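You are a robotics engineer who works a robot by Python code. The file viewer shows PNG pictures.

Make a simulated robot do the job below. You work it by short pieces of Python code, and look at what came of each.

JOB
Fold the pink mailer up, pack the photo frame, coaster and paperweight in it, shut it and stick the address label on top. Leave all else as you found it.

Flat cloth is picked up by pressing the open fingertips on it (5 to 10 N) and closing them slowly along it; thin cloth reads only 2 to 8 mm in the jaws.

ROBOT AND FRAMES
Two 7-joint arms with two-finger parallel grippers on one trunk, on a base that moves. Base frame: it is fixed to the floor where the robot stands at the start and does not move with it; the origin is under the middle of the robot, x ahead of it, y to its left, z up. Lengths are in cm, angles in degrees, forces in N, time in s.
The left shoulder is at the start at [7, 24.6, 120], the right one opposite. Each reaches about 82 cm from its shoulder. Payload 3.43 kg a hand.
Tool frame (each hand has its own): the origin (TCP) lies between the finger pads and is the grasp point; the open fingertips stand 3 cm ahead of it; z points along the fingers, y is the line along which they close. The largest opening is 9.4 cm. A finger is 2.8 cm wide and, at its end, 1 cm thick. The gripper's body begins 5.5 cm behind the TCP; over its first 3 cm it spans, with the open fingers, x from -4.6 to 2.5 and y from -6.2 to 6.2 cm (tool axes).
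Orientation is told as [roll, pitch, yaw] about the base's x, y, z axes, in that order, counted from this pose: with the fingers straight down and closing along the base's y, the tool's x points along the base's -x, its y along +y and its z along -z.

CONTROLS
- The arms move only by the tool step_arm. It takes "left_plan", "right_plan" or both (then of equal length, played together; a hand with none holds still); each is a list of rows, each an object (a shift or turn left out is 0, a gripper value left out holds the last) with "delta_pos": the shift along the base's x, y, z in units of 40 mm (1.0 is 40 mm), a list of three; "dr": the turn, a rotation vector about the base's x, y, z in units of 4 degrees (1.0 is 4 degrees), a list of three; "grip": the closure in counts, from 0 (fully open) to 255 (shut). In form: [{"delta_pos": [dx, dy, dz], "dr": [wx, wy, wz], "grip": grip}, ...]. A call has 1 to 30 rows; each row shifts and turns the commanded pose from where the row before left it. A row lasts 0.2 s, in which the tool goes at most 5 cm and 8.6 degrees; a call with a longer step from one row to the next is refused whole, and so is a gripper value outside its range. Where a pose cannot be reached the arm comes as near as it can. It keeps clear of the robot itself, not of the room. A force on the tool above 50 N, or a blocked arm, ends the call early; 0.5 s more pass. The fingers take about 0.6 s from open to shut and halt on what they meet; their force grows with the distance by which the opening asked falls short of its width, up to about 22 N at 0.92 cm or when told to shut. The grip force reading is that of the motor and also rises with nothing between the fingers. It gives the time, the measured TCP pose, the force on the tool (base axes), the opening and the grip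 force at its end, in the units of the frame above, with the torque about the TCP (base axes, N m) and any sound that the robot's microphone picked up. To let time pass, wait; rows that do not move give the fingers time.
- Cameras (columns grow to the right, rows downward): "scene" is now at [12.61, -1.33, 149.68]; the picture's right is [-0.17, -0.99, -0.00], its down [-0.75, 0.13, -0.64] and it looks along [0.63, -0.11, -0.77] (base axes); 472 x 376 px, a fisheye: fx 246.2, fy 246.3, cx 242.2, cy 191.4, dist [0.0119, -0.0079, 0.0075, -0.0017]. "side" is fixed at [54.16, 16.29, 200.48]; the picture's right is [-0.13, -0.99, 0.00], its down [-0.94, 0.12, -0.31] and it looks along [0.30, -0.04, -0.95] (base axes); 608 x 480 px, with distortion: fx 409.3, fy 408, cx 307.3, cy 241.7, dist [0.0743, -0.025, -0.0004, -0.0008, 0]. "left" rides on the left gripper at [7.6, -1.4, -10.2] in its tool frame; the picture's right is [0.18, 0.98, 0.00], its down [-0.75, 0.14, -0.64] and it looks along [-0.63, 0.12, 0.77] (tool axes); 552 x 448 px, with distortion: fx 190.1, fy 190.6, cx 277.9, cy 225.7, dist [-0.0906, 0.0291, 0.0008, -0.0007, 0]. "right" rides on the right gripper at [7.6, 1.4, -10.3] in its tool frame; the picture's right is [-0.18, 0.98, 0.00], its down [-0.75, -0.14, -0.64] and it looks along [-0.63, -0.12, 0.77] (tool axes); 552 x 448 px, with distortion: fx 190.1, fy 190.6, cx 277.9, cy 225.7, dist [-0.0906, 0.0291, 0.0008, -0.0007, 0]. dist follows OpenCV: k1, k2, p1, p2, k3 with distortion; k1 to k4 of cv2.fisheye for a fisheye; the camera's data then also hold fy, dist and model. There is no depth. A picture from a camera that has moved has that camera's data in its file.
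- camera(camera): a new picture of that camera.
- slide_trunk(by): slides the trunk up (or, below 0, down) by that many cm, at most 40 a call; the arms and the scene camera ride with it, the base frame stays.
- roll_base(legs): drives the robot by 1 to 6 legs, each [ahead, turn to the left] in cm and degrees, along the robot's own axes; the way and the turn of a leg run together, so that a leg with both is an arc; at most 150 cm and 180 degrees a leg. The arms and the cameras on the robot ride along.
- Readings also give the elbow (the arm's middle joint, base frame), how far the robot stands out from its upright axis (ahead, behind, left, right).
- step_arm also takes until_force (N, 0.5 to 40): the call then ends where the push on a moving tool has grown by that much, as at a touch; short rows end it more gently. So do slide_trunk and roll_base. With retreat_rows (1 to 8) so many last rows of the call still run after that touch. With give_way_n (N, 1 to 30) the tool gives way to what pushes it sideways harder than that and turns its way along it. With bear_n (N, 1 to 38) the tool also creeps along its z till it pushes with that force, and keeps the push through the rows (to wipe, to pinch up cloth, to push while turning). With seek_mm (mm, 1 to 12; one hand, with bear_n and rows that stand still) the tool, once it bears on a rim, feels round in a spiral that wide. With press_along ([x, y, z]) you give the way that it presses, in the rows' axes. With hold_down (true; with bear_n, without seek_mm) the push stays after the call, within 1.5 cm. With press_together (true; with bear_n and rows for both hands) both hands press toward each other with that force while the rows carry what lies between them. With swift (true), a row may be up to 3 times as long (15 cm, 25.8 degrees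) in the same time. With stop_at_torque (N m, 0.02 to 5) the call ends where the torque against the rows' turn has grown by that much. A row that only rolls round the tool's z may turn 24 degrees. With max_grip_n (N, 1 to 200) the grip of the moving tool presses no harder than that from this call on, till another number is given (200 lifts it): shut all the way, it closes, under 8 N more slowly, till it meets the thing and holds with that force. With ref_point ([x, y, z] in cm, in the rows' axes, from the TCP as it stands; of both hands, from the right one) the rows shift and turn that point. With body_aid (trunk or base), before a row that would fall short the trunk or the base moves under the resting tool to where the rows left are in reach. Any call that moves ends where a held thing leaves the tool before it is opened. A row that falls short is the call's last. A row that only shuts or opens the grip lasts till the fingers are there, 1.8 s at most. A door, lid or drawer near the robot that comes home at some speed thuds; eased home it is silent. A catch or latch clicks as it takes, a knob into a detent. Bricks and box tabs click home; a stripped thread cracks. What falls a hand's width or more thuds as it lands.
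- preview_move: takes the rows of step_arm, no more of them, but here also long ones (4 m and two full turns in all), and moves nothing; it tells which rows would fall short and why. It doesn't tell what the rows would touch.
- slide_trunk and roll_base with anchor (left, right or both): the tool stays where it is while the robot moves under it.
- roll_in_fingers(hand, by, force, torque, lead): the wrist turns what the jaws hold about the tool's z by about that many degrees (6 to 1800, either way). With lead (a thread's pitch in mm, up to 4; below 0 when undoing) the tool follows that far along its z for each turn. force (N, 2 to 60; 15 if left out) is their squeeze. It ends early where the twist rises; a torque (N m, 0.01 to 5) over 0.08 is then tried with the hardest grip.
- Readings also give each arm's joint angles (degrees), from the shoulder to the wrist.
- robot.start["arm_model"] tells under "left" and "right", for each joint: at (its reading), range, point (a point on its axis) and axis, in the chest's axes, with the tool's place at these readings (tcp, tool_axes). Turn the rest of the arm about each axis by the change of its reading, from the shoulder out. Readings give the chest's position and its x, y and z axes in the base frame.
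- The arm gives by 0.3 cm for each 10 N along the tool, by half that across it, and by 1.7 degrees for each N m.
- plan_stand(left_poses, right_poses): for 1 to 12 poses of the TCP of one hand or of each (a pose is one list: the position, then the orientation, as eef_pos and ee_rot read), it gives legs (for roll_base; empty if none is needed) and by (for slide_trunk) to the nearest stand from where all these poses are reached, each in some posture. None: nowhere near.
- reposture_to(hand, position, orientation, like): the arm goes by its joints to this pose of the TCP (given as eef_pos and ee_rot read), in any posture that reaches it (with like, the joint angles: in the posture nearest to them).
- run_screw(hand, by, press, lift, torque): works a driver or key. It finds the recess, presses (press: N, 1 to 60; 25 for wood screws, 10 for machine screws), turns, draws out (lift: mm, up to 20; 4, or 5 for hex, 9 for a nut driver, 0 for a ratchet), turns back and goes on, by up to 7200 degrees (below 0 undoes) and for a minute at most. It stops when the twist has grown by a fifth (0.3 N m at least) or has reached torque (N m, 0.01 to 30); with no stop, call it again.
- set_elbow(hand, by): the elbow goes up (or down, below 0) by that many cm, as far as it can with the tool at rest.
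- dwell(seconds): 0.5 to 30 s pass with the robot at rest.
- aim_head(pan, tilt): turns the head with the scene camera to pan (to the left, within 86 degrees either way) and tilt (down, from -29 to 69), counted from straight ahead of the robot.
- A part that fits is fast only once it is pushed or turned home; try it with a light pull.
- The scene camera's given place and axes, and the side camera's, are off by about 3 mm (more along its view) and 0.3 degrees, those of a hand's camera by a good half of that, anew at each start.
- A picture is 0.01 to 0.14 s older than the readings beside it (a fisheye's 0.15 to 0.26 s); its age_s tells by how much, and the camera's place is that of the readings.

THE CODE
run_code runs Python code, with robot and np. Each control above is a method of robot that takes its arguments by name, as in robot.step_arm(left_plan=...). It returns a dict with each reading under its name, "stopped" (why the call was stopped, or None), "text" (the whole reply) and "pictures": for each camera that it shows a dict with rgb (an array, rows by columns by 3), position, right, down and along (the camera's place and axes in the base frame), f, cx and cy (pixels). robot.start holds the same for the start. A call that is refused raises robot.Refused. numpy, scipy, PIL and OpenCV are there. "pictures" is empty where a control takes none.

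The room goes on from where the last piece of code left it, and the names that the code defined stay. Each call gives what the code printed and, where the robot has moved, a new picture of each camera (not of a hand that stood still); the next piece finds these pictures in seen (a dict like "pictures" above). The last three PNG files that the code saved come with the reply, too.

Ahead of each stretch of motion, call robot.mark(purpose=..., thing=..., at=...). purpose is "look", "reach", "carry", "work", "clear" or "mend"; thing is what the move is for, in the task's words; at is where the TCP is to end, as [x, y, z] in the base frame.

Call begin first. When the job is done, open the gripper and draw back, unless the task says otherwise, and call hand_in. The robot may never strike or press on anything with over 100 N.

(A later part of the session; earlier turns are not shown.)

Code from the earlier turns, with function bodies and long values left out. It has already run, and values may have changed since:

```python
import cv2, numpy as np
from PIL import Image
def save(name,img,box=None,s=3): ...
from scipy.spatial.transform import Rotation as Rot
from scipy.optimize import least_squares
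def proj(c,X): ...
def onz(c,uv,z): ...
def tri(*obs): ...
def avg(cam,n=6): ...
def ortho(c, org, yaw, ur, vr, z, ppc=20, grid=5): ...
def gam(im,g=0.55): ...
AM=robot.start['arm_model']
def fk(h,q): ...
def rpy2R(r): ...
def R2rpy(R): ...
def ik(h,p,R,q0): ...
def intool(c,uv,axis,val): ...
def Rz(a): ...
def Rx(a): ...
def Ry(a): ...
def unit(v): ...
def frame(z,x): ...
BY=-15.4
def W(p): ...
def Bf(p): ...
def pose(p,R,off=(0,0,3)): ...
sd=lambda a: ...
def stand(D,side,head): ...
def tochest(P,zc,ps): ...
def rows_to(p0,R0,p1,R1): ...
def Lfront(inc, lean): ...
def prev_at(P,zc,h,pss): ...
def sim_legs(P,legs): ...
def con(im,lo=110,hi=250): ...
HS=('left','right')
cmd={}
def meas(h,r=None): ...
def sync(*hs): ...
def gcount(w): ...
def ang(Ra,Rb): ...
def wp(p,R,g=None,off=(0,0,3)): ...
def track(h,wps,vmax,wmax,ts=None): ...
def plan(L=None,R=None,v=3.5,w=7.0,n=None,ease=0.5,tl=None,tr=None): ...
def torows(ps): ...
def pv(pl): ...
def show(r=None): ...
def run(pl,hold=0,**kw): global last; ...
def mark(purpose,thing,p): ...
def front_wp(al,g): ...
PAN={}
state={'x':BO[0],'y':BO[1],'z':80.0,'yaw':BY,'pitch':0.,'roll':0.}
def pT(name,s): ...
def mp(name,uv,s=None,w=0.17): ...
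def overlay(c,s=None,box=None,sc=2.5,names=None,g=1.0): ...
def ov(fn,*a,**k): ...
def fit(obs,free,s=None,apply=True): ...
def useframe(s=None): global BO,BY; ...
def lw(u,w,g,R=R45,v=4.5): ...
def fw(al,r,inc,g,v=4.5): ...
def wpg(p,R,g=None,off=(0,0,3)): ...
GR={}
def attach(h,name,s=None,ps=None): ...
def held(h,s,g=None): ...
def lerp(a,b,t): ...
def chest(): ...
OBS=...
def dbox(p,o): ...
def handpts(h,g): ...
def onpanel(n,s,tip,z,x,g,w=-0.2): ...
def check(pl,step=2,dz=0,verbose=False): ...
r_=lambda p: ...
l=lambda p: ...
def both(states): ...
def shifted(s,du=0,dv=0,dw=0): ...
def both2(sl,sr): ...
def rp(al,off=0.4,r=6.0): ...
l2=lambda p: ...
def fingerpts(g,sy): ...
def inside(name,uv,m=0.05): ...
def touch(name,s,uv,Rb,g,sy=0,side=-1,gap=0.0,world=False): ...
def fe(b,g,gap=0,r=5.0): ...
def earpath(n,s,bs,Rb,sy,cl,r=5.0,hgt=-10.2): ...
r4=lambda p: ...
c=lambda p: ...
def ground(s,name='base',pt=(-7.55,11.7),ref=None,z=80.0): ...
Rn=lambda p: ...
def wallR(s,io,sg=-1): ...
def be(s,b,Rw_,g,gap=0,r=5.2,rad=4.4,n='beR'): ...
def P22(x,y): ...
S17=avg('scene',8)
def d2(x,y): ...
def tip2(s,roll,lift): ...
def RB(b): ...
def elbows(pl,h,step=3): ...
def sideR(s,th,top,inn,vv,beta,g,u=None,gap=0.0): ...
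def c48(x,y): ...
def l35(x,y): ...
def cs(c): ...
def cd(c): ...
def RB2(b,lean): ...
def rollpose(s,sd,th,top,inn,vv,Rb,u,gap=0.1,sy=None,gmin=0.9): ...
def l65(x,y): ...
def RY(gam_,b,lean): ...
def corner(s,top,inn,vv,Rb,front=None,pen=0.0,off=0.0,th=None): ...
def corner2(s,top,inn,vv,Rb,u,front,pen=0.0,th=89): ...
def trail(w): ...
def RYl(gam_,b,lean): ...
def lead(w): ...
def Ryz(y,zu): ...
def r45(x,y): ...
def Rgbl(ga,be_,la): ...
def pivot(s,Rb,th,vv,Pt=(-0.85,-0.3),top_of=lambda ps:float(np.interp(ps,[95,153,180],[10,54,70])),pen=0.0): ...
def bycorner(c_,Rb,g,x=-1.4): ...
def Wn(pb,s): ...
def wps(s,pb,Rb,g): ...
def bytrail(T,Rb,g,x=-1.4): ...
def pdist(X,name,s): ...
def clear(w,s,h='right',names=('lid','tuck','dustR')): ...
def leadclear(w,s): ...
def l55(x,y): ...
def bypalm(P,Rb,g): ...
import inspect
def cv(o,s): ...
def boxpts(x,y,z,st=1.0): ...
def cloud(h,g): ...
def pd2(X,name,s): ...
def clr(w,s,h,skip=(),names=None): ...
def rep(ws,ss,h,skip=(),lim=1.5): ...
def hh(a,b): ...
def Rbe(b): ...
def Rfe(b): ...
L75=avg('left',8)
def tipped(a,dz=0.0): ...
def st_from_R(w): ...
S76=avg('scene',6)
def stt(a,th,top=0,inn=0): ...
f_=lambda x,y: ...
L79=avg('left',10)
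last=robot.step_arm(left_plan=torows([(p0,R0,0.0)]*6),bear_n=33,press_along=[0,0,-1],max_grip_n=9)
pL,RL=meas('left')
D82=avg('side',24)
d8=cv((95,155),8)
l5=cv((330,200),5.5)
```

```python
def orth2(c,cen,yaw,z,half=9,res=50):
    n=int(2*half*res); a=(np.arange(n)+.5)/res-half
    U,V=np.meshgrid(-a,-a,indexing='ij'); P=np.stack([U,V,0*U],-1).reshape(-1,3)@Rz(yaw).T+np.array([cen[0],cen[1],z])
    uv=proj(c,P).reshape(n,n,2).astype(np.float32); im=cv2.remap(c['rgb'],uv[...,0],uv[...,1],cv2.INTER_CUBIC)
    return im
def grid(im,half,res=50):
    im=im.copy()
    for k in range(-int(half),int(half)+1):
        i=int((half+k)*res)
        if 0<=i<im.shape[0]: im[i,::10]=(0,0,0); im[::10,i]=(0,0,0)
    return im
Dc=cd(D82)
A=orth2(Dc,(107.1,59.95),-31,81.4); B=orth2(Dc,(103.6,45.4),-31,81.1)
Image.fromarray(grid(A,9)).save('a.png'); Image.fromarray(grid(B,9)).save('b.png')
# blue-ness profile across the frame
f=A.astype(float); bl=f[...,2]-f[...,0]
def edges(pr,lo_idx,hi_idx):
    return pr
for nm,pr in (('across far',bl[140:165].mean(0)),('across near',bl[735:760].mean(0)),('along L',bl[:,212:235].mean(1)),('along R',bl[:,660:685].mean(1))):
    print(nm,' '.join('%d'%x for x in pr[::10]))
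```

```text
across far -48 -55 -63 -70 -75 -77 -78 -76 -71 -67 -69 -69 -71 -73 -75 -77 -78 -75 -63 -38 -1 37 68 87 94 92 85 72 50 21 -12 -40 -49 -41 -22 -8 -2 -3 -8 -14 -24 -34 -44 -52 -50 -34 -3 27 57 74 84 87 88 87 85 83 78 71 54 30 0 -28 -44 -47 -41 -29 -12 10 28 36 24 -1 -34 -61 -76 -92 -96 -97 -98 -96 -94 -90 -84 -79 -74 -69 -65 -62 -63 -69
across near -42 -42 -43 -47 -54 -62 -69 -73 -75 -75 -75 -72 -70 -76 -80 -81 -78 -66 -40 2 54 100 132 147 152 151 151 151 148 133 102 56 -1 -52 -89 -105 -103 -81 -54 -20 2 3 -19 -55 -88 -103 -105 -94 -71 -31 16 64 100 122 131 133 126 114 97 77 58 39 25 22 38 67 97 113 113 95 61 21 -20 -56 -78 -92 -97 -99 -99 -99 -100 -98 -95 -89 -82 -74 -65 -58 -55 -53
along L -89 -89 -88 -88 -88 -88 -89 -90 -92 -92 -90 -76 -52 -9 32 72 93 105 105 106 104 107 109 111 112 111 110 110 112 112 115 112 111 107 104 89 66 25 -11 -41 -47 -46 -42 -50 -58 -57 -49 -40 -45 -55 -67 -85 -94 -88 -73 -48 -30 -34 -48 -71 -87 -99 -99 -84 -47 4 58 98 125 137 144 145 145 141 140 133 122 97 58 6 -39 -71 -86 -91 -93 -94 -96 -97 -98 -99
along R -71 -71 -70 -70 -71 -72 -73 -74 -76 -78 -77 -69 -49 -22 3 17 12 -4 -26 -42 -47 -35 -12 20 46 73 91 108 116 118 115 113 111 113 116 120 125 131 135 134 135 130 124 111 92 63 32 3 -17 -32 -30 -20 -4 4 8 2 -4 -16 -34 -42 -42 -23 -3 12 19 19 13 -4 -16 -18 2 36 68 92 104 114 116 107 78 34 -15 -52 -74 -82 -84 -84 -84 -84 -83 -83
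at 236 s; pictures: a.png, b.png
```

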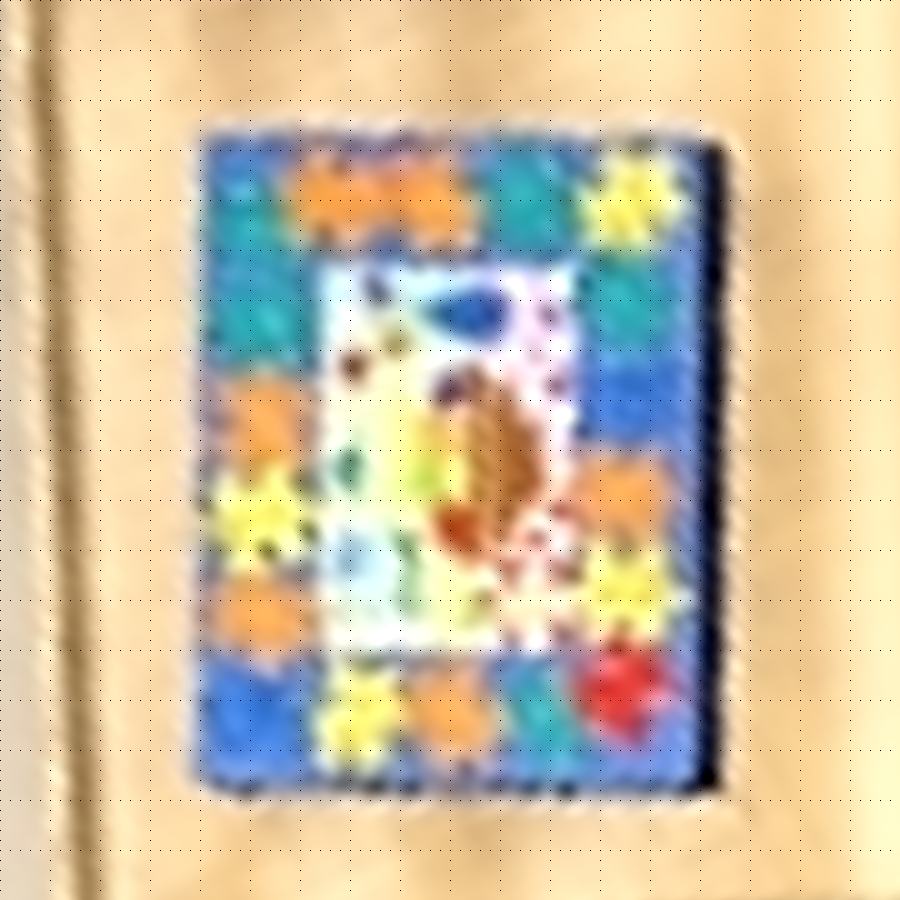

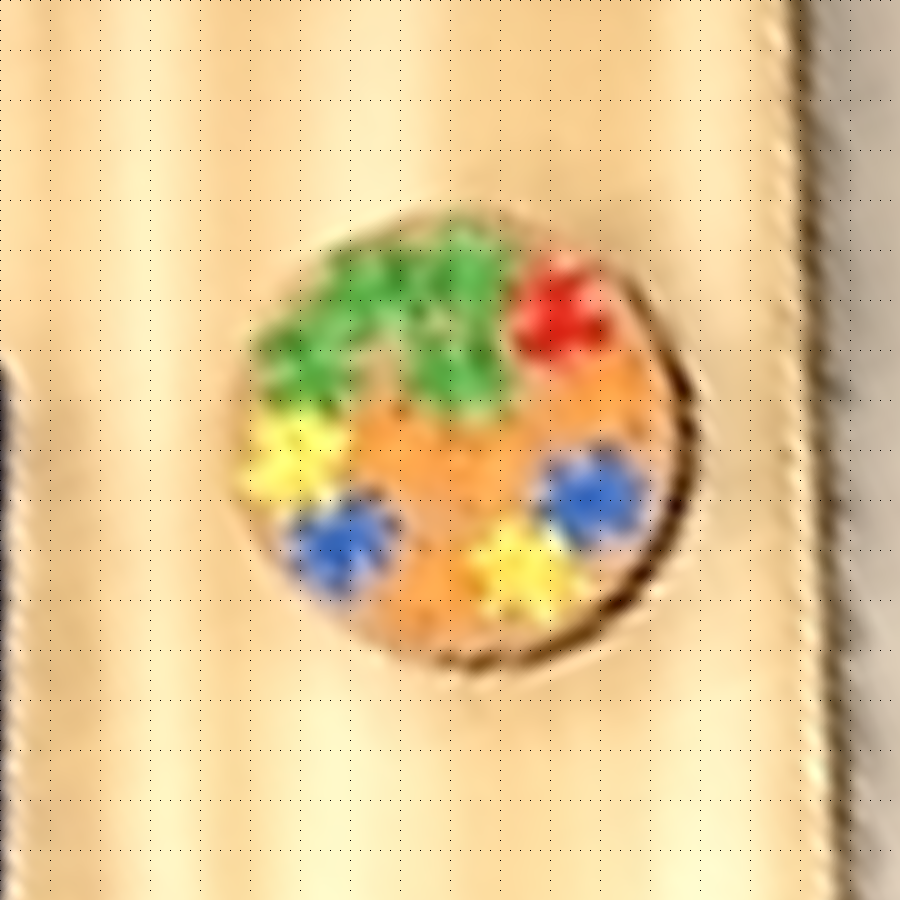

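```python
state.update(x=82.55,y=8.95,yaw=-7.6,z=80.1,outL=90,topL=90,inL=90,front=84.5,back=84,lid=10); 
pLm,_=meas('left'); pRm,_=meas('right'); useframe()
FR=dict(c=np.array([106.95,60.04,80.45]),yaw=-30.8)
def hook(c,yaw,h,gap=0.0,dz=0.0,be=None,g=None):
    sg=1 if h=='left' else -1; be=be or (22 if h=='left' else 16); g=g or (2.5 if h=='left' else 3.4)
    R=Rz(yaw)@Rgbl(0,-sg*be,0); P=np.array(c)+Rz(yaw)@np.array([0,sg*(5+gap),0.12+np.sin(np.radians(be))+dz])
    return (P-R@np.array([0,sg*g/2,3]),R,g)
cB=W((0.4,-1.5,0.3))
PS={h:[hook(FR['c'],FR['yaw'],h),hook(FR['c'],FR['yaw'],h,dz=10),hook((FR['c']+cB)/2-np.array([3,0,0]),-19,h,dz=10),hook(cB,BY,h,dz=9),hook(cB,BY,h)] for h in HS}
print('hand-hand',hh(PS['left'][0],PS['right'][0]))
for h in HS: rep([PS[h][-1]],state,h,lim=2)
TA=np.array([np.cos(np.radians(-24.6)),np.sin(np.radians(-24.6))]); TB=np.array([-TA[1],TA[0]]); T0=np.array([66,13.])
def tab(p): d=np.array(p[:2])-T0; return np.array([d@TA,d@TB])
def untab(a,b): return T0+a*TA+b*TB
print({h:np.array(AM[h]['range']).round(0).tolist() for h in HS})
q0={h:np.array(last[h+'_joint angles']) for h in HS}
sh={h:fk(h,q0[h])[2][1] for h in HS}; J=fk('left',q0['left']); print('shoulder',sh,'upper',np.linalg.norm(J[2][3]-J[2][1]),'fore',np.linalg.norm(J[2][5]-J[2][3]),'hand',np.linalg.norm(J[0]-J[2][5]))
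def trystand(a,b,hd,cz,PS,verbose=False):
    cp=np.r_[untab(a,b),cz]; cR=Rz(hd); worst=0; q4=[]
    for h in PS:
        q=q0[h].copy()
        for p,R,g in PS[h][::-1]:
            q,e,an=ik(h,(p-cp)@cR,cR.T@R,q); worst=max(worst,e+an/3); q4.append(q[3])
            if verbose: print(h,q.round(0),round(e,1),'elbow',(fk(h,q)[2][3]).round(0))
    return round(worst,1),round(min(q4)),round(max(q4))
for a in(-30,-26):
  for b in(18,24,30):
    print(a,b,[(hd,trystand(a,b,hd,112,PS)) for hd in(-25,-15,-5)])
```

```text
hand-hand 2.5329998252350796
  tip [0.4 2.3 1.3] g 2.5 {'F:base': 0.1, 'B:lid': 1.0, 'B:tuck': 0.9, 'B:feL': 1.5, 'B:beL': 1.4, 'B:outL': 1.5, 'B:topL': 0.8, 'B:inL': 0.8, 'B:dustL': 1.1, 'F:table': 0.4}
  tip [ 0.4 -4.9  1.2] g 3.4 {'F:base': 0.1, 'B:lid': 1.1, 'B:tuck': 0.9, 'B:feR': 1.1, 'F:feR': 1.8, 'B:beR': 0.8, 'F:beR': 1.7, 'B:outR': 0.6, 'F:outR': 1.7, 'B:topR': 0.6, 'F:topR': 1.0, 'B:inR': 0.8, 'F:inR': 1.0, 'B:dustR': 1.3, 'F:table': 0.4}
{'left': [[-66.0, 170.0], [-23.0, 147.0], [-147.0, 147.0], [2.0, 144.0], [-164.0, 164.0], [-164.0, 164.0], [-172.0, 172.0]], 'right': [[-66.0, 170.0], [-23.0, 147.0], [-147.0, 147.0], [2.0, 144.0], [-164.0, 164.0], [-164.0, 164.0], [-172.0, 172.0]]}
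shoulder {'left': array([ 6.99, 24.64,  0.01]), 'right': array([  6.99, -24.62,   0.01])} upper 29.101733999065893 fore 33.57895754562979 hand 19.00000244656822
-30 18 [(-25, (np.float64(13.8), 55, 120)), (-15, (np.float64(7.4), 45, 113)), (-5, (np.float64(13.8), 33, 122))]
-30 24 [(-25, (np.float64(7.7), 53, 119)), (-15, (np.float64(1.5), 42, 112)), (-5, (np.float64(11.1), 57, 123))]
-30 30 [(-25, (np.float64(7.1), 50, 115)), (-15, (np.float64(7.5), 59, 118)), (-5, (np.float64(9.1), 67, 128))]
-26 18 [(-25, (np.float64(13.6), 60, 129)), (-15, (np.float64(6.3), 51, 123)), (-5, (np.float64(13.1), 40, 131))]
-26 24 [(-25, (np.float64(10.1), 58, 127)), (-15, (np.float64(9.7), 48, 121)), (-5, (np.float64(10.3), 66, 130))]
-26 30 [(-25, (np.float64(6.6), 56, 123)), (-15, (np.float64(6.7), 65, 127)), (-5, (np.float64(7.5), 72, 136))]
at 236 s; pictures: none, as the robot has not moved
```

```python
def R2rpy(R):
    f=lambda e:Rot.from_matrix(rpy2R(e)@R.T).as_rotvec()
    e0=Rot.from_matrix(R@rpy2R([0,0,0]).T).as_euler('xyz',degrees=True)
    assert np.linalg.norm(f(e0))<1e-3; return e0
def pl7(w): return [round(float(x),2) for x in np.r_[w[0],R2rpy(w[1])]]
r=robot.plan_stand(left_poses=[pl7(w) for w in PS['left']],right_poses=[pl7(w) for w in PS['right']]); print(r['text'])
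def ikm(h,p,R,q0,wm=0.03):
    m=AM[h]; rg=np.array(m['range']); 
    def f(q):
        a,b,_=fk(h,q); pen=np.maximum(0,20-np.minimum(q-rg[:,0],rg[:,1]-q))
        return np.r_[a-p,Rot.from_matrix(b@R.T).as_rotvec()*20,(q-q0)*0.001,pen*0.01]
    s=least_squares(f,np.clip(q0,rg[:,0]+2.1,rg[:,1]-2.1),bounds=(rg[:,0]+2,rg[:,1]-2),max_nfev=60)
    e=f(s.x); return s.x,np.linalg.norm(e[:3])+np.linalg.norm(e[3:6]),np.minimum(s.x-rg[:,0],rg[:,1]-s.x).min()
seeds={'left':[np.array([110,30,30,90,20,-40,0.]),np.array([130,0,10,80,0,-50,20.]),np.array([100,20,60,60,-60,-60,40.])],'right':[np.array([100,30,50,100,-70,-70,80.]),np.array([120,0,20,70,0,-60,0.]),np.array([90,10,60,60,-90,-70,90.])]}
def trystand(a,b,hd,cz,PS,verbose=False):
    cp=np.r_[untab(a,b),cz]; cR=Rz(hd); out=[]
    for h in PS:
        for p,R,g in PS[h]:
            res=[ikm(h,(p-cp)@cR,cR.T@R,s) for s in seeds[h]]; q,e,m=min(res,key=lambda r:(round(r[1],1),-r[2]))
            out.append(m if e<0.3 else -e)
            if verbose: print(h,q.round(0),round(e,1),'elbow',(fk(h,q)[2][3]).round(0))
    return np.round(out).astype(int).tolist()
P2={h:[PS[h][0],PS[h][3]] for h in HS}
for a in(-30,-26):
  for b in(20,26,32):
    print(a,b,[(hd,trystand(a,b,hd,112,P2)) for hd in(-25,-15,-5)])
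```

```text
legs: None
by: None
-30 20 [(-25, [62, 23, -12, 41]), (-15, [70, 17, -6, 31]), (-5, [54, 3, 5, 23])]
-30 26 [(-25, [53, 18, -6, 43]), (-15, [63, 5, 3, 33]), (-5, [59, -5, 21, 26])]
-30 32 [(-25, [46, 7, 2, 47]), (-15, [57, -5, 19, 38]), (-5, [56, -11, 33, 32])]
-26 20 [(-25, [52, 21, -11, 31]), (-15, [61, 18, -4, 22]), (-5, [68, 7, 8, 14])]
-26 26 [(-25, [43, 19, -4, 33]), (-15, [53, 8, 7, 24]), (-5, [65, -3, 22, 18])]
-26 32 [(-25, [37, 9, 6, 37]), (-15, [46, -3, 20, 29]), (-5, [58, -10, 33, 24])]
at 236 s; pictures: scene, side
```

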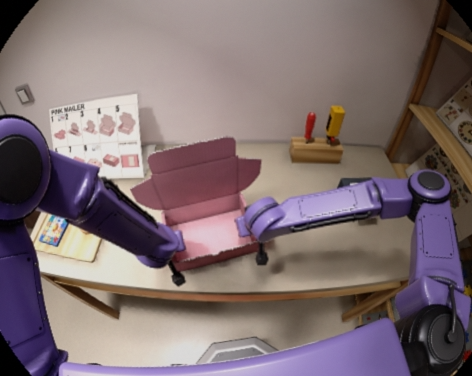

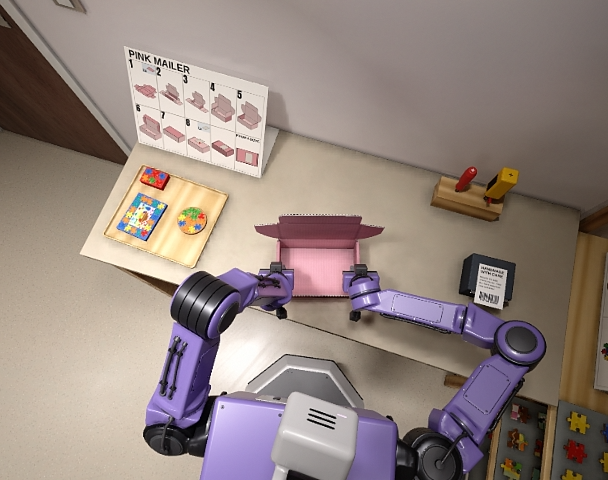

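```python
save('a.png',D82['rgb'],(445,240,530,325),11)
save('b.png',D82['rgb'],(115,40,280,185),7)
S82=avg('scene',12)
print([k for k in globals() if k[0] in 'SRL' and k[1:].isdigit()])
save('c.png',gam(S82['rgb'],0.7),(280,90,420,230),7)
```

```text
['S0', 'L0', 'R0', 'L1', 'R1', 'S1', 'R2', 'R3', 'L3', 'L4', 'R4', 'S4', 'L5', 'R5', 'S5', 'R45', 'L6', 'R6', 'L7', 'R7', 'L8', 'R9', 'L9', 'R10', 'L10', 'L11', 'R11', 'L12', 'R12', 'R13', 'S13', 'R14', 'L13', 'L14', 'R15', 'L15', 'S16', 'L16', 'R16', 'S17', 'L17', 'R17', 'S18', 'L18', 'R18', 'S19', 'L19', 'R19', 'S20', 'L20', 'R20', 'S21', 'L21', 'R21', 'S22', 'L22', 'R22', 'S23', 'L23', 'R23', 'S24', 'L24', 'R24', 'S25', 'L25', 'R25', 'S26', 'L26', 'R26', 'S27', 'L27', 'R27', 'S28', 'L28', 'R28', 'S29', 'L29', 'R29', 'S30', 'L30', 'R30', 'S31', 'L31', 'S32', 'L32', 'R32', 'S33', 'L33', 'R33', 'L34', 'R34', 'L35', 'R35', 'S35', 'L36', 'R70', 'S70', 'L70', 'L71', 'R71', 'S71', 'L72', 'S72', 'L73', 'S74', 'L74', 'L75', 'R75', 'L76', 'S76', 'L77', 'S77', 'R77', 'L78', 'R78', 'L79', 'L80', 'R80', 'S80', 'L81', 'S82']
at 236 s; pictures: a.png, b.png, c.png
```

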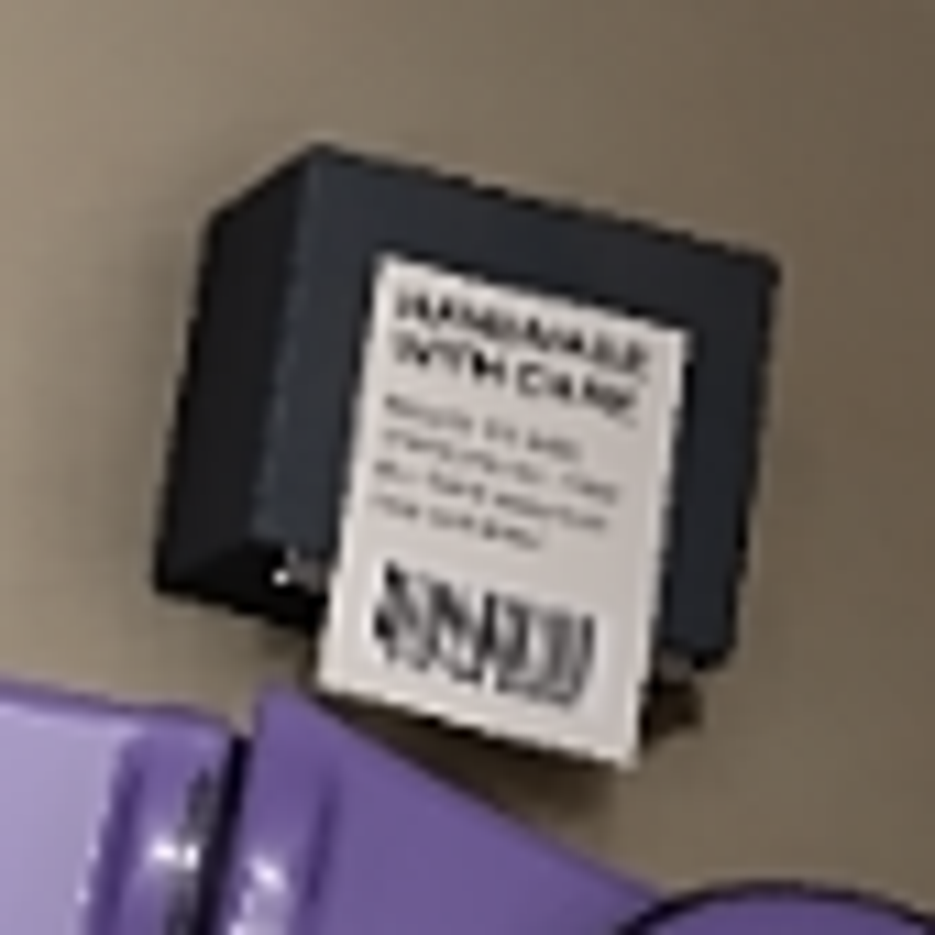

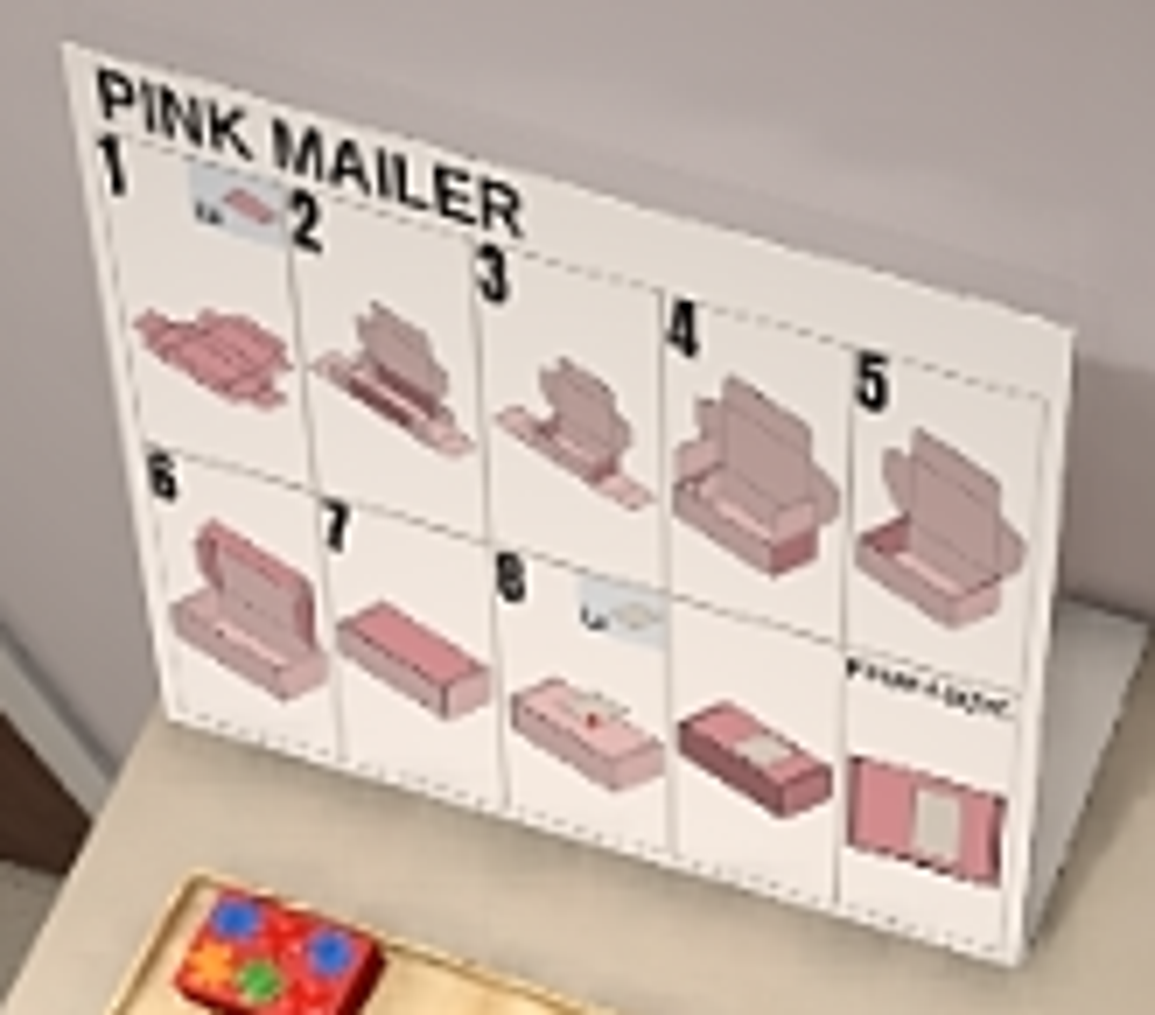

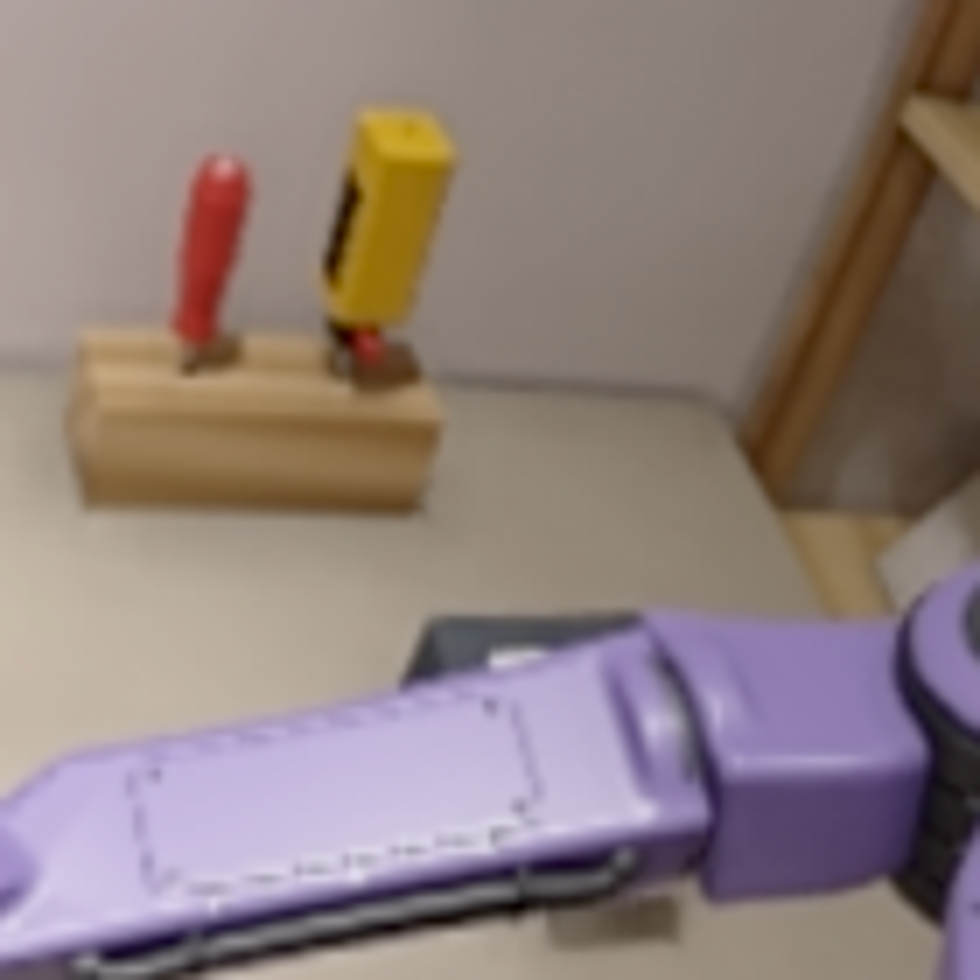

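```python
def boxat(a,b,yaw): 
    p=untab(a,b); return dict(state,x=p[0],y=p[1],yaw=yaw)
def labpose(tip,yaw,pitch,cam):
    R=Rz(yaw)@Ry(pitch)@frame((1,0,0),(0,cam,0)); return (np.array(tip)-3*R[:,2],R,0.5)
LN=np.array([65.6,-34.9,88.0]); 
seeds['right']+= [np.array([60,40,20,100,-150,-40,60.]),np.array([40,40,20,80,0,60,0.]),np.array([40,40,20,80,90,-60,0.]),np.array([40,40,20,80,-90,60,0.])]
for bb,sb,sa in((16,26,-28),(19,29,-28)):
    sB=boxat(18,bb,-30); cB=Wn((0.4,-1.5,0.3),sB)
    P2={h:[hook(FR['c'],FR['yaw'],h,dz=9),hook(cB,-30,h,dz=9)] for h in HS}
    P3={'right':[labpose(LN+Rz(-21)@np.array([2,0,0]),-21,0,c) for c in(1,-1)]+[labpose(Wn((-3.6,-2.3,9),sB),-30,8,c) for c in(1,-1)]}
    for hd in(-5,-12,-20,-32):
        print(bb,sb,hd,trystand(sa,sb,hd,112,P2),trystand(sa,sb,hd,112,P3))
```

```text
16 26 -5 [65, 13, 24, 11] [43, 43, -3, -3]
16 26 -12 [58, 21, 12, 17] [52, 52, -1, -1]
16 26 -20 [49, 32, -1, 24] [52, 53, 4, 4]
16 26 -32 [40, 42, -9, 37] [59, 54, 10, 10]
19 29 -5 [64, 13, 31, 11] [45, 45, -3, -3]
19 29 -12 [55, 21, 20, 17] [49, 49, -1, -1]
19 29 -20 [46, 32, 6, 24] [51, 51, 4, 4]
19 29 -32 [36, 42, -6, 37] [47, 47, 10, 10]
at 236 s; pictures: none, as the robot has not moved
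```

```python
pLm,RLm=meas('left'); pRm,RRm=meas('right')
print(Bf(pLm+3*RLm[:,2]),Bf(pRm+3*RRm[:,2]))
attach('left','base',state,(pLm,RLm))
sB=boxat(18.5,19,-29)
def base_now(): 
    x,y,h=last['robot x, y, heading']; return np.array([x,y]),h
b0,h0=base_now(); b1=untab(-28.5,29); h1=-12.0
def rel2(w,bf,hf,bt,ht):
    """pose w seen from stand (bf,hf) put at stand (bt,ht)"""
    Rr=Rz(ht-hf); return (Rr@(w[0]-np.r_[bf,0])+np.r_[bt,0],Rr@w[1],w[2])
back=Rz(h1)@np.array([-6,0,0])
TRV={h:rel2(hook(FR['c']+back,FR['yaw'],h,gap=2.0,dz=13.5),b1,h1,b0,h0) for h in HS}
Rb_=Rz(BY).T@RRm
Rw=[wp(Bf(pRm+3*RRm[:,2])+[0,0,0.5],Rb_,3.6),wp((-1.5,-11.5,6),Rb_,3.6),wp((-4,-11.0,11.5),Rgbl(0,4,20),3.4),wp((-5,-9.0,14),Rgbl(-6,8,12),3.4)]
mid=lerp(state,sB,0.5)
Lw=[(pLm+np.array([0,0,0.05]),RLm,0.0)]*2+[held('left',dict(mid,z=80.2),0.0),held('left',dict(sB,z=80.15),0.0)]
pl1=plan(L=Lw,R=Rw,v=3.0,tl=[0.1,0.38,0.7,1.0],tr=[0.12,0.26,0.45,1.0],ease=0.3)
print(len(pl1['left'])); check(pl1)
def st_from(h,w):
    n,p,Rt=GR[h]; Rb=w[1]@Rt.T; t=w[0]-Rb@p; e=Rot.from_matrix(Rb).as_euler('ZYX',degrees=True); return dict(state,x=t[0],y=t[1],z=t[2],yaw=e[0],pitch=e[1],roll=e[2])
rep(pl1['right'][2:],[st_from('left',w) for w in pl1['left'][2:]],'right',lim=1.5)
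pv(pl1)
```

```text
[ 0.62 11.52  1.14] [  0.47 -11.54   1.49]
12
left ikerr 0.0 q [135.  20.   2. 111.  22.   4. -55.] q4 111.0 125.0 {'table': -0.5, 'tray': 6.8}
right ikerr 0.0 q [103.  47.  83. 122. -62. -89.  89.] q4 121.0 128.0 {'table': 0.4}
  tip [  0.3 -11.5   2.6] g 3.6 {'B:feR': 1.3, 'F:feR': 1.4, 'F:beR': 1.4, 'B:outR': 1.2, 'F:outR': 1.3, 'B:topR': 1.2, 'F:topR': 0.9, 'B:inR': 1.2, 'F:inR': 0.9}
  tip [ -1.3 -11.5   5.6] g 3.6 {'F:feR': 1.5, 'F:outR': 1.3, 'F:topR': 0.9, 'F:inR': 0.9}
  tip [ -2.8 -11.3   8.9] g 3.5 {'F:outR': 1.3, 'F:topR': 1.3, 'F:inR': 1.4}
  tip [ -4.  -11.   11.5] g 3.4 {}
  tip [ -4.2 -10.7  12.3] g 3.4 {}
  tip [ -4.4 -10.3  13. ] g 3.4 {}
  tip [-4.6 -9.9 13.5] g 3.4 {}
  tip [-4.8 -9.6 13.8] g 3.4 {}
  tip [-4.9 -9.3 14. ] g 3.4 {}
  tip [-5. -9. 14.] g 3.4 {}
preview(11 rows): every row is in reach
at 236 s; pictures: scene, side
```

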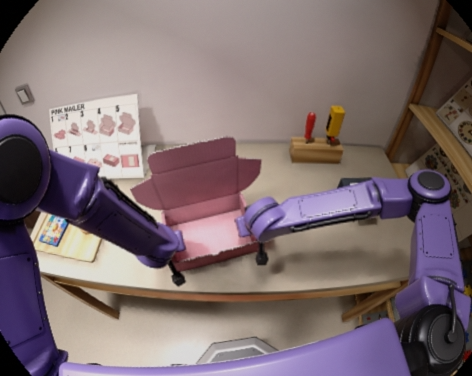

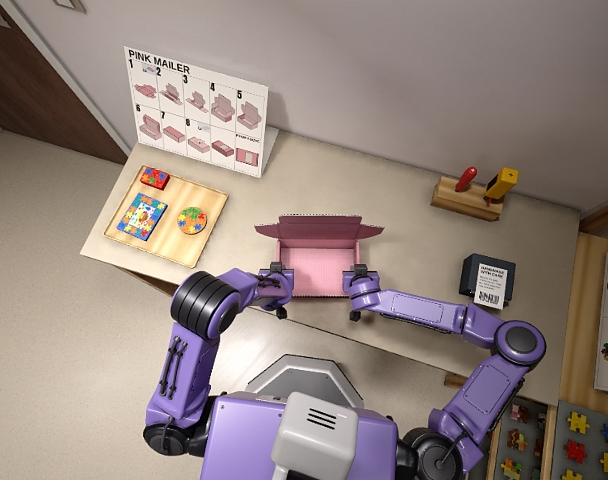

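```python
sync('right')
pl1=plan(L=Lw,R=Rw,v=2.3,w=5,tl=[0.1,0.36,0.68,1.0],tr=[0.1,0.23,0.42,1.0],ease=0.3)
mark('carry','pink mailer, nearer to the tray',Lw[-1][0]); run(pl1,max_grip_n=200)
state.update(st_from('left',meas('left')+(0,))); state.update(z=80.1,pitch=0,roll=0); print(state['x'],state['y'],state['yaw'],tab((state['x'],state['y'])))
D83=avg('side',8); S83=avg('scene',6)
ov('a.png',cd(D83),state,box=(180,170,390,310),sc=5.6)
ov('b.png',cs(S83),state,box=(60,110,290,290),sc=5)
```

```text
t 239.5 stopped: None []
  l tip [11.31 25.16  1.32] z [ 0.46 -0.17 -0.87] x [-0.81  0.32 -0.49] F [-0.59 -0.08  0.4 ] T [-0.09  0.13 -0.04] w 1.32 gf 21.9 dev 0.25 0.4 q [135.  20.   2. 112.  18.   5. -51.]
  r tip [-4.98 -9.16 13.95] z [ 0.21  0.16 -0.97] x [-0.97 -0.07 -0.22] F [-0.42  0.15 -0.9 ] T [-0.01 -0.03 -0.01] w 3.34 gf 0.0 dev 0.18 1.0 q [104.  47.  81. 123. -63. -87.  89.]
  >> left joints allow a turn about the tool's z of: [230.0, -320.0]
  >> right joints allow a turn about the tool's z of: [180.0, -270.0]
90.98995730904893 22.60515801241739 -28.90273267612817 [18.72 19.14]
at 239 s; pictures: scene, right, left, side, a.png, b.png
```

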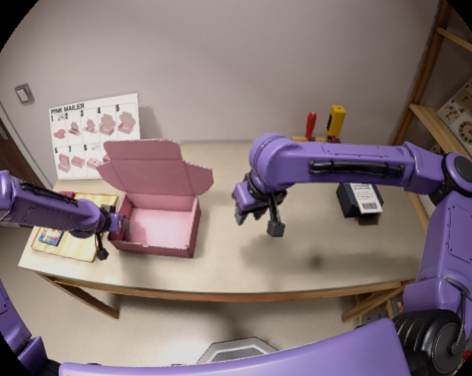

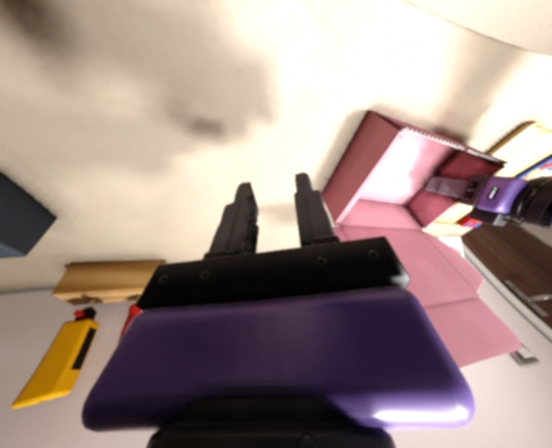

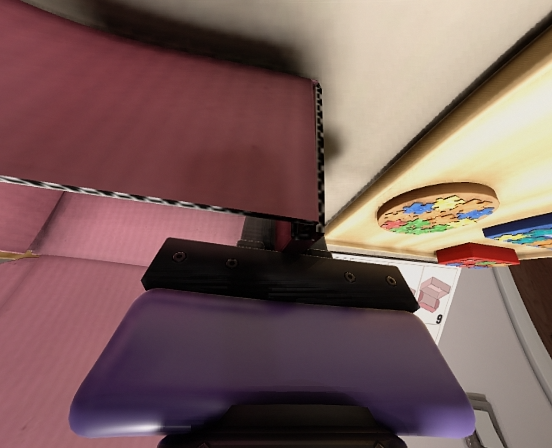

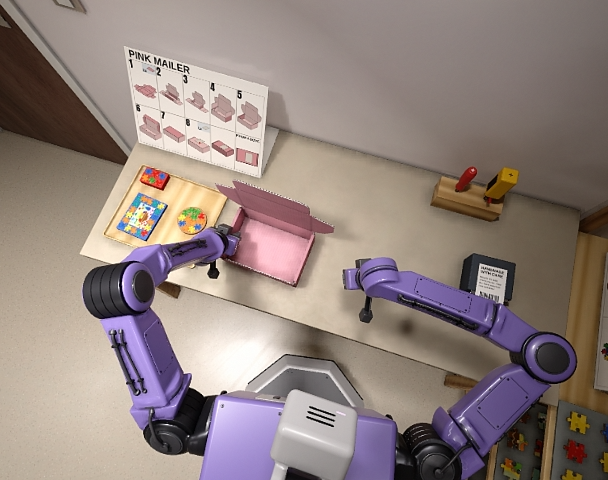

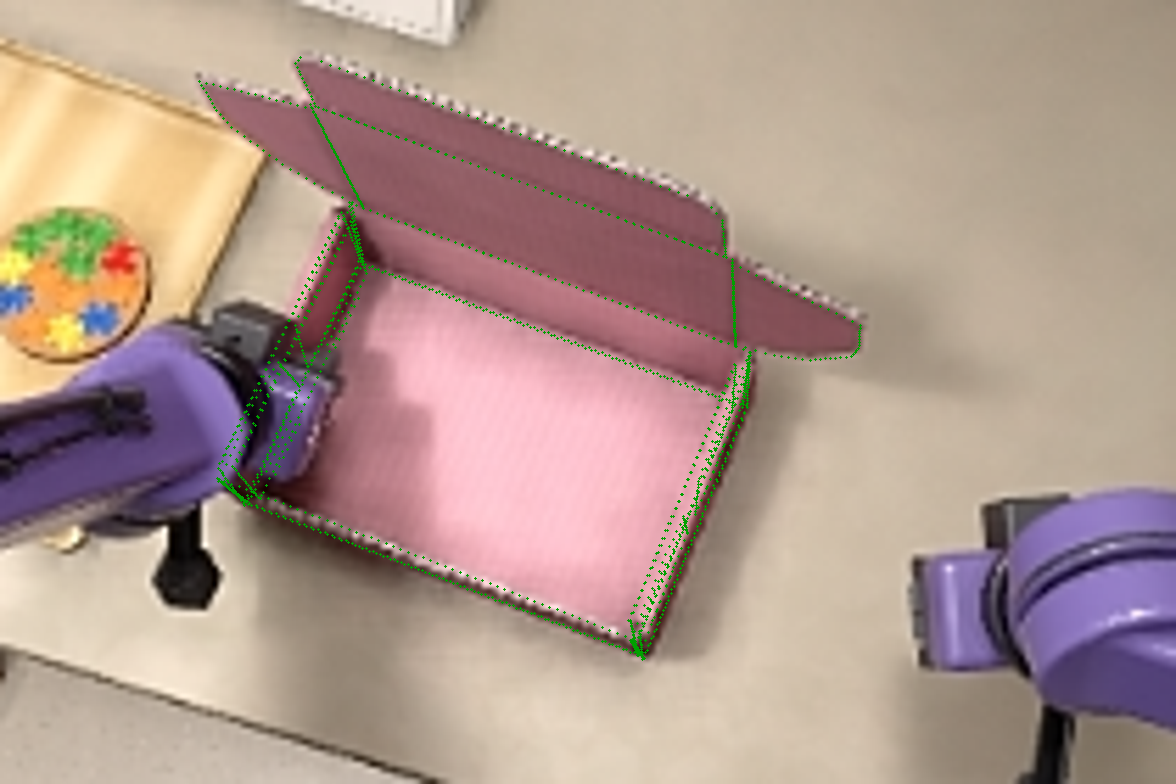

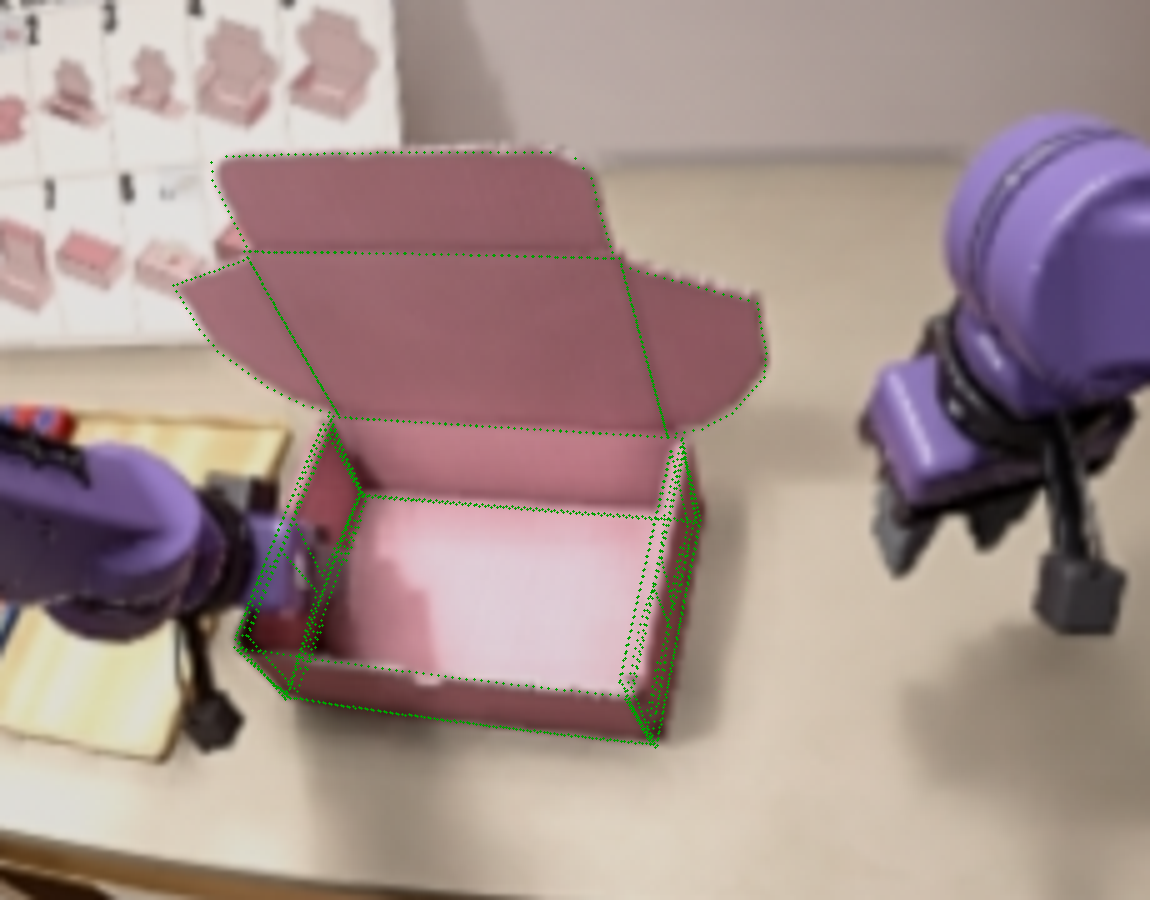

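```python
useframe(); L83=avg('left',10)
save('a.png',gam(L83['rgb'],1.0),(360,165,552,285),6.3)
pLm,RLm=meas('left'); Rb_=Rz(BY).T@RLm
Lw=[wp(Bf(pLm+3*RLm[:,2])+[0,0,0.4],Rb_,3.6),wp((-1.0,11.5,6),Rb_,3.6),wp((-3.0,11.5,11.0),Rgbl(0,-6,18),3.2),TRV['left']]
Rw=[(cmd['right'][0],cmd['right'][1],3.4),TRV['right']]
pl2=plan(L=Lw,R=Rw,v=3.3,tl=[0.13,0.34,0.58,1.0],tr=[0.05,1.0],ease=0.3)
print(len(pl2['left'])); check(pl2); print([round(hh(a,b),1) for a,b in zip(pl2['left'],pl2['right'])])
rep(pl2['left'][2:],state,'left',lim=2); rep(pl2['right'],state,'right',lim=2.5)
pv(pl2)
cp,cR=chest(); ARM=[]
for h in HS:
    q=np.array(last[h+'_joint angles'])
    for p,R,g in pl2[h]: q,e,a=ik(h,(p-cp)@cR,cR.T@R,q)
    J=fk(h,q)[2]; print(h,q.round(0),'elbow',J[3].round(0),'wrist',J[5].round(0))
    p,R,g=pl2[h][-1]; C=cloud(h,g); X=(np.r_[C[:,:3],fingerpts(g,1),fingerpts(g,-1)]@R.T+p-cp)@cR; r=np.r_[C[:,3],np.zeros(2*len(fingerpts(g,1)))]
    A=np.array([J[1]+(J[3]-J[1])*t for t in np.linspace(0,1,8)]+[J[3]+(J[5]-J[3])*t for t in np.linspace(0,1,8)])
    ARM.append(np.r_[np.c_[X,r],np.c_[A,np.full(len(A),7.0)]])
ARM=np.vstack(ARM)
def drive(legs,b,h):
    out=[(b.copy(),h)]
    for d,t in legs:
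        for i in range(12):
            hm=np.radians(h+t/24); b=b+d/12*np.array([np.cos(hm),np.sin(hm)]); h+=t/12; out.append((b.copy(),h))
    return out
def sweepclr(legs,A):
    o=[]
    for b,h in drive(legs,*base_now()):
        X=A[:,:3]@Rz(h).T+np.r_[b,cp[2]]
        o.append(min(min((pd2(X,n,state)-A[:,3]).min() for n in PAN),min((dbox(X,ob)-A[:,3]).min() for ob in OBS.values())))
    return np.round(o,0),tab(b),h
b0,h0=base_now(); d=b1-b0; hd=np.degrees(np.arctan2(d[1],d[0]))
legs=[[0,hd-h0],[np.linalg.norm(d),0],[0,h1-hd]]; print(legs,sweepclr(legs,ARM))
```

```text
10
left ikerr 0.0 q [151.  13.  -5. 102.  32. -70. -17.] q4 102.0 116.0 {'table': 0.5, 'tray': 5.6, 'coaster': 6.7}
right ikerr 0.0 q [105.   4.  82.  89. -55. -80. 126.] q4 89.0 122.0 {}
[np.float64(29.2), np.float64(29.3), np.float64(29.0), np.float64(28.3), np.float64(26.8), np.float64(24.4), np.float64(20.8), np.float64(16.6), np.float64(11.5), np.float64(6.5)]
  tip [ 0.3 11.5  2.6] g 3.6 {'F:base': 1.6, 'B:feL': 1.4, 'F:feL': 1.5, 'F:beL': 1.5, 'B:outL': 1.3, 'F:outL': 1.3, 'B:topL': 1.3, 'F:topL': 0.9, 'B:inL': 1.3, 'F:inL': 0.9, 'F:table': 1.9}
  tip [-0.8 11.5  5.3] g 3.6 {'F:feL': 1.4, 'F:beL': 1.6, 'F:outL': 1.3, 'F:topL': 1.0, 'F:inL': 0.9}
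  tip [-1.8 11.6  8.2] g 3.4 {'F:feL': 1.5, 'F:outL': 1.3, 'F:topL': 0.8, 'F:inL': 0.8}
  tip [-2.9 11.6 10.8] g 3.2 {}
  tip [-3.9 10.8 12.4] g 3.0 {}
  tip [-4.9  9.9 13.7] g 2.8 {}
  tip [-5.9  8.7 14.6] g 2.6 {}
  tip [-6.8  7.5 14.9] g 2.5 {}
  tip [ -2.2 -26.2  14. ] g 3.4 {}
  tip [ -2.2 -26.2  14. ] g 3.4 {}
  tip [ -2.4 -25.7  14. ] g 3.4 {}
  tip [ -2.7 -24.4  14.1] g 3.4 {}
  tip [ -3.2 -22.4  14.1] g 3.4 {}
  tip [ -3.9 -19.4  14.2] g 3.4 {}
  tip [ -4.8 -15.8  14.4] g 3.4 {}
  tip [ -5.8 -11.7  14.5] g 3.4 {}
  tip [-6.8 -7.5 14.7] g 3.4 {}
  tip [-7.8 -3.6 14.8] g 3.4 {}
preview(9 rows): every row is in reach
left [151.  12.  -5. 102.  32. -70. -17.] elbow [23. 31. 23.] wrist [50. 33.  3.]
right [105.   4.  82.  89. -55. -80. 126.] elbow [ 35. -24.   7.] wrist [42.  9.  4.]
[[0, np.float64(77.63553475625194)], [np.float64(34.92838181786801), 0], [0, np.float64(-74.53553475625193)]] (array([ 7.,  7.,  8., 10., 13., 12., 11., 11., 13., 16., 19., 22., 23., 22., 22., 21., 21., 21., 21., 21., 22., 22., 22., 22., 22., 21., 21., 21., 19., 17.,
       14., 11.,  9.,  9.,  9.,  9., 10.]), array([-28.5,  29. ]), np.float64(-11.999999999999996))
at 239 s; pictures: scene, side, a.png
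```

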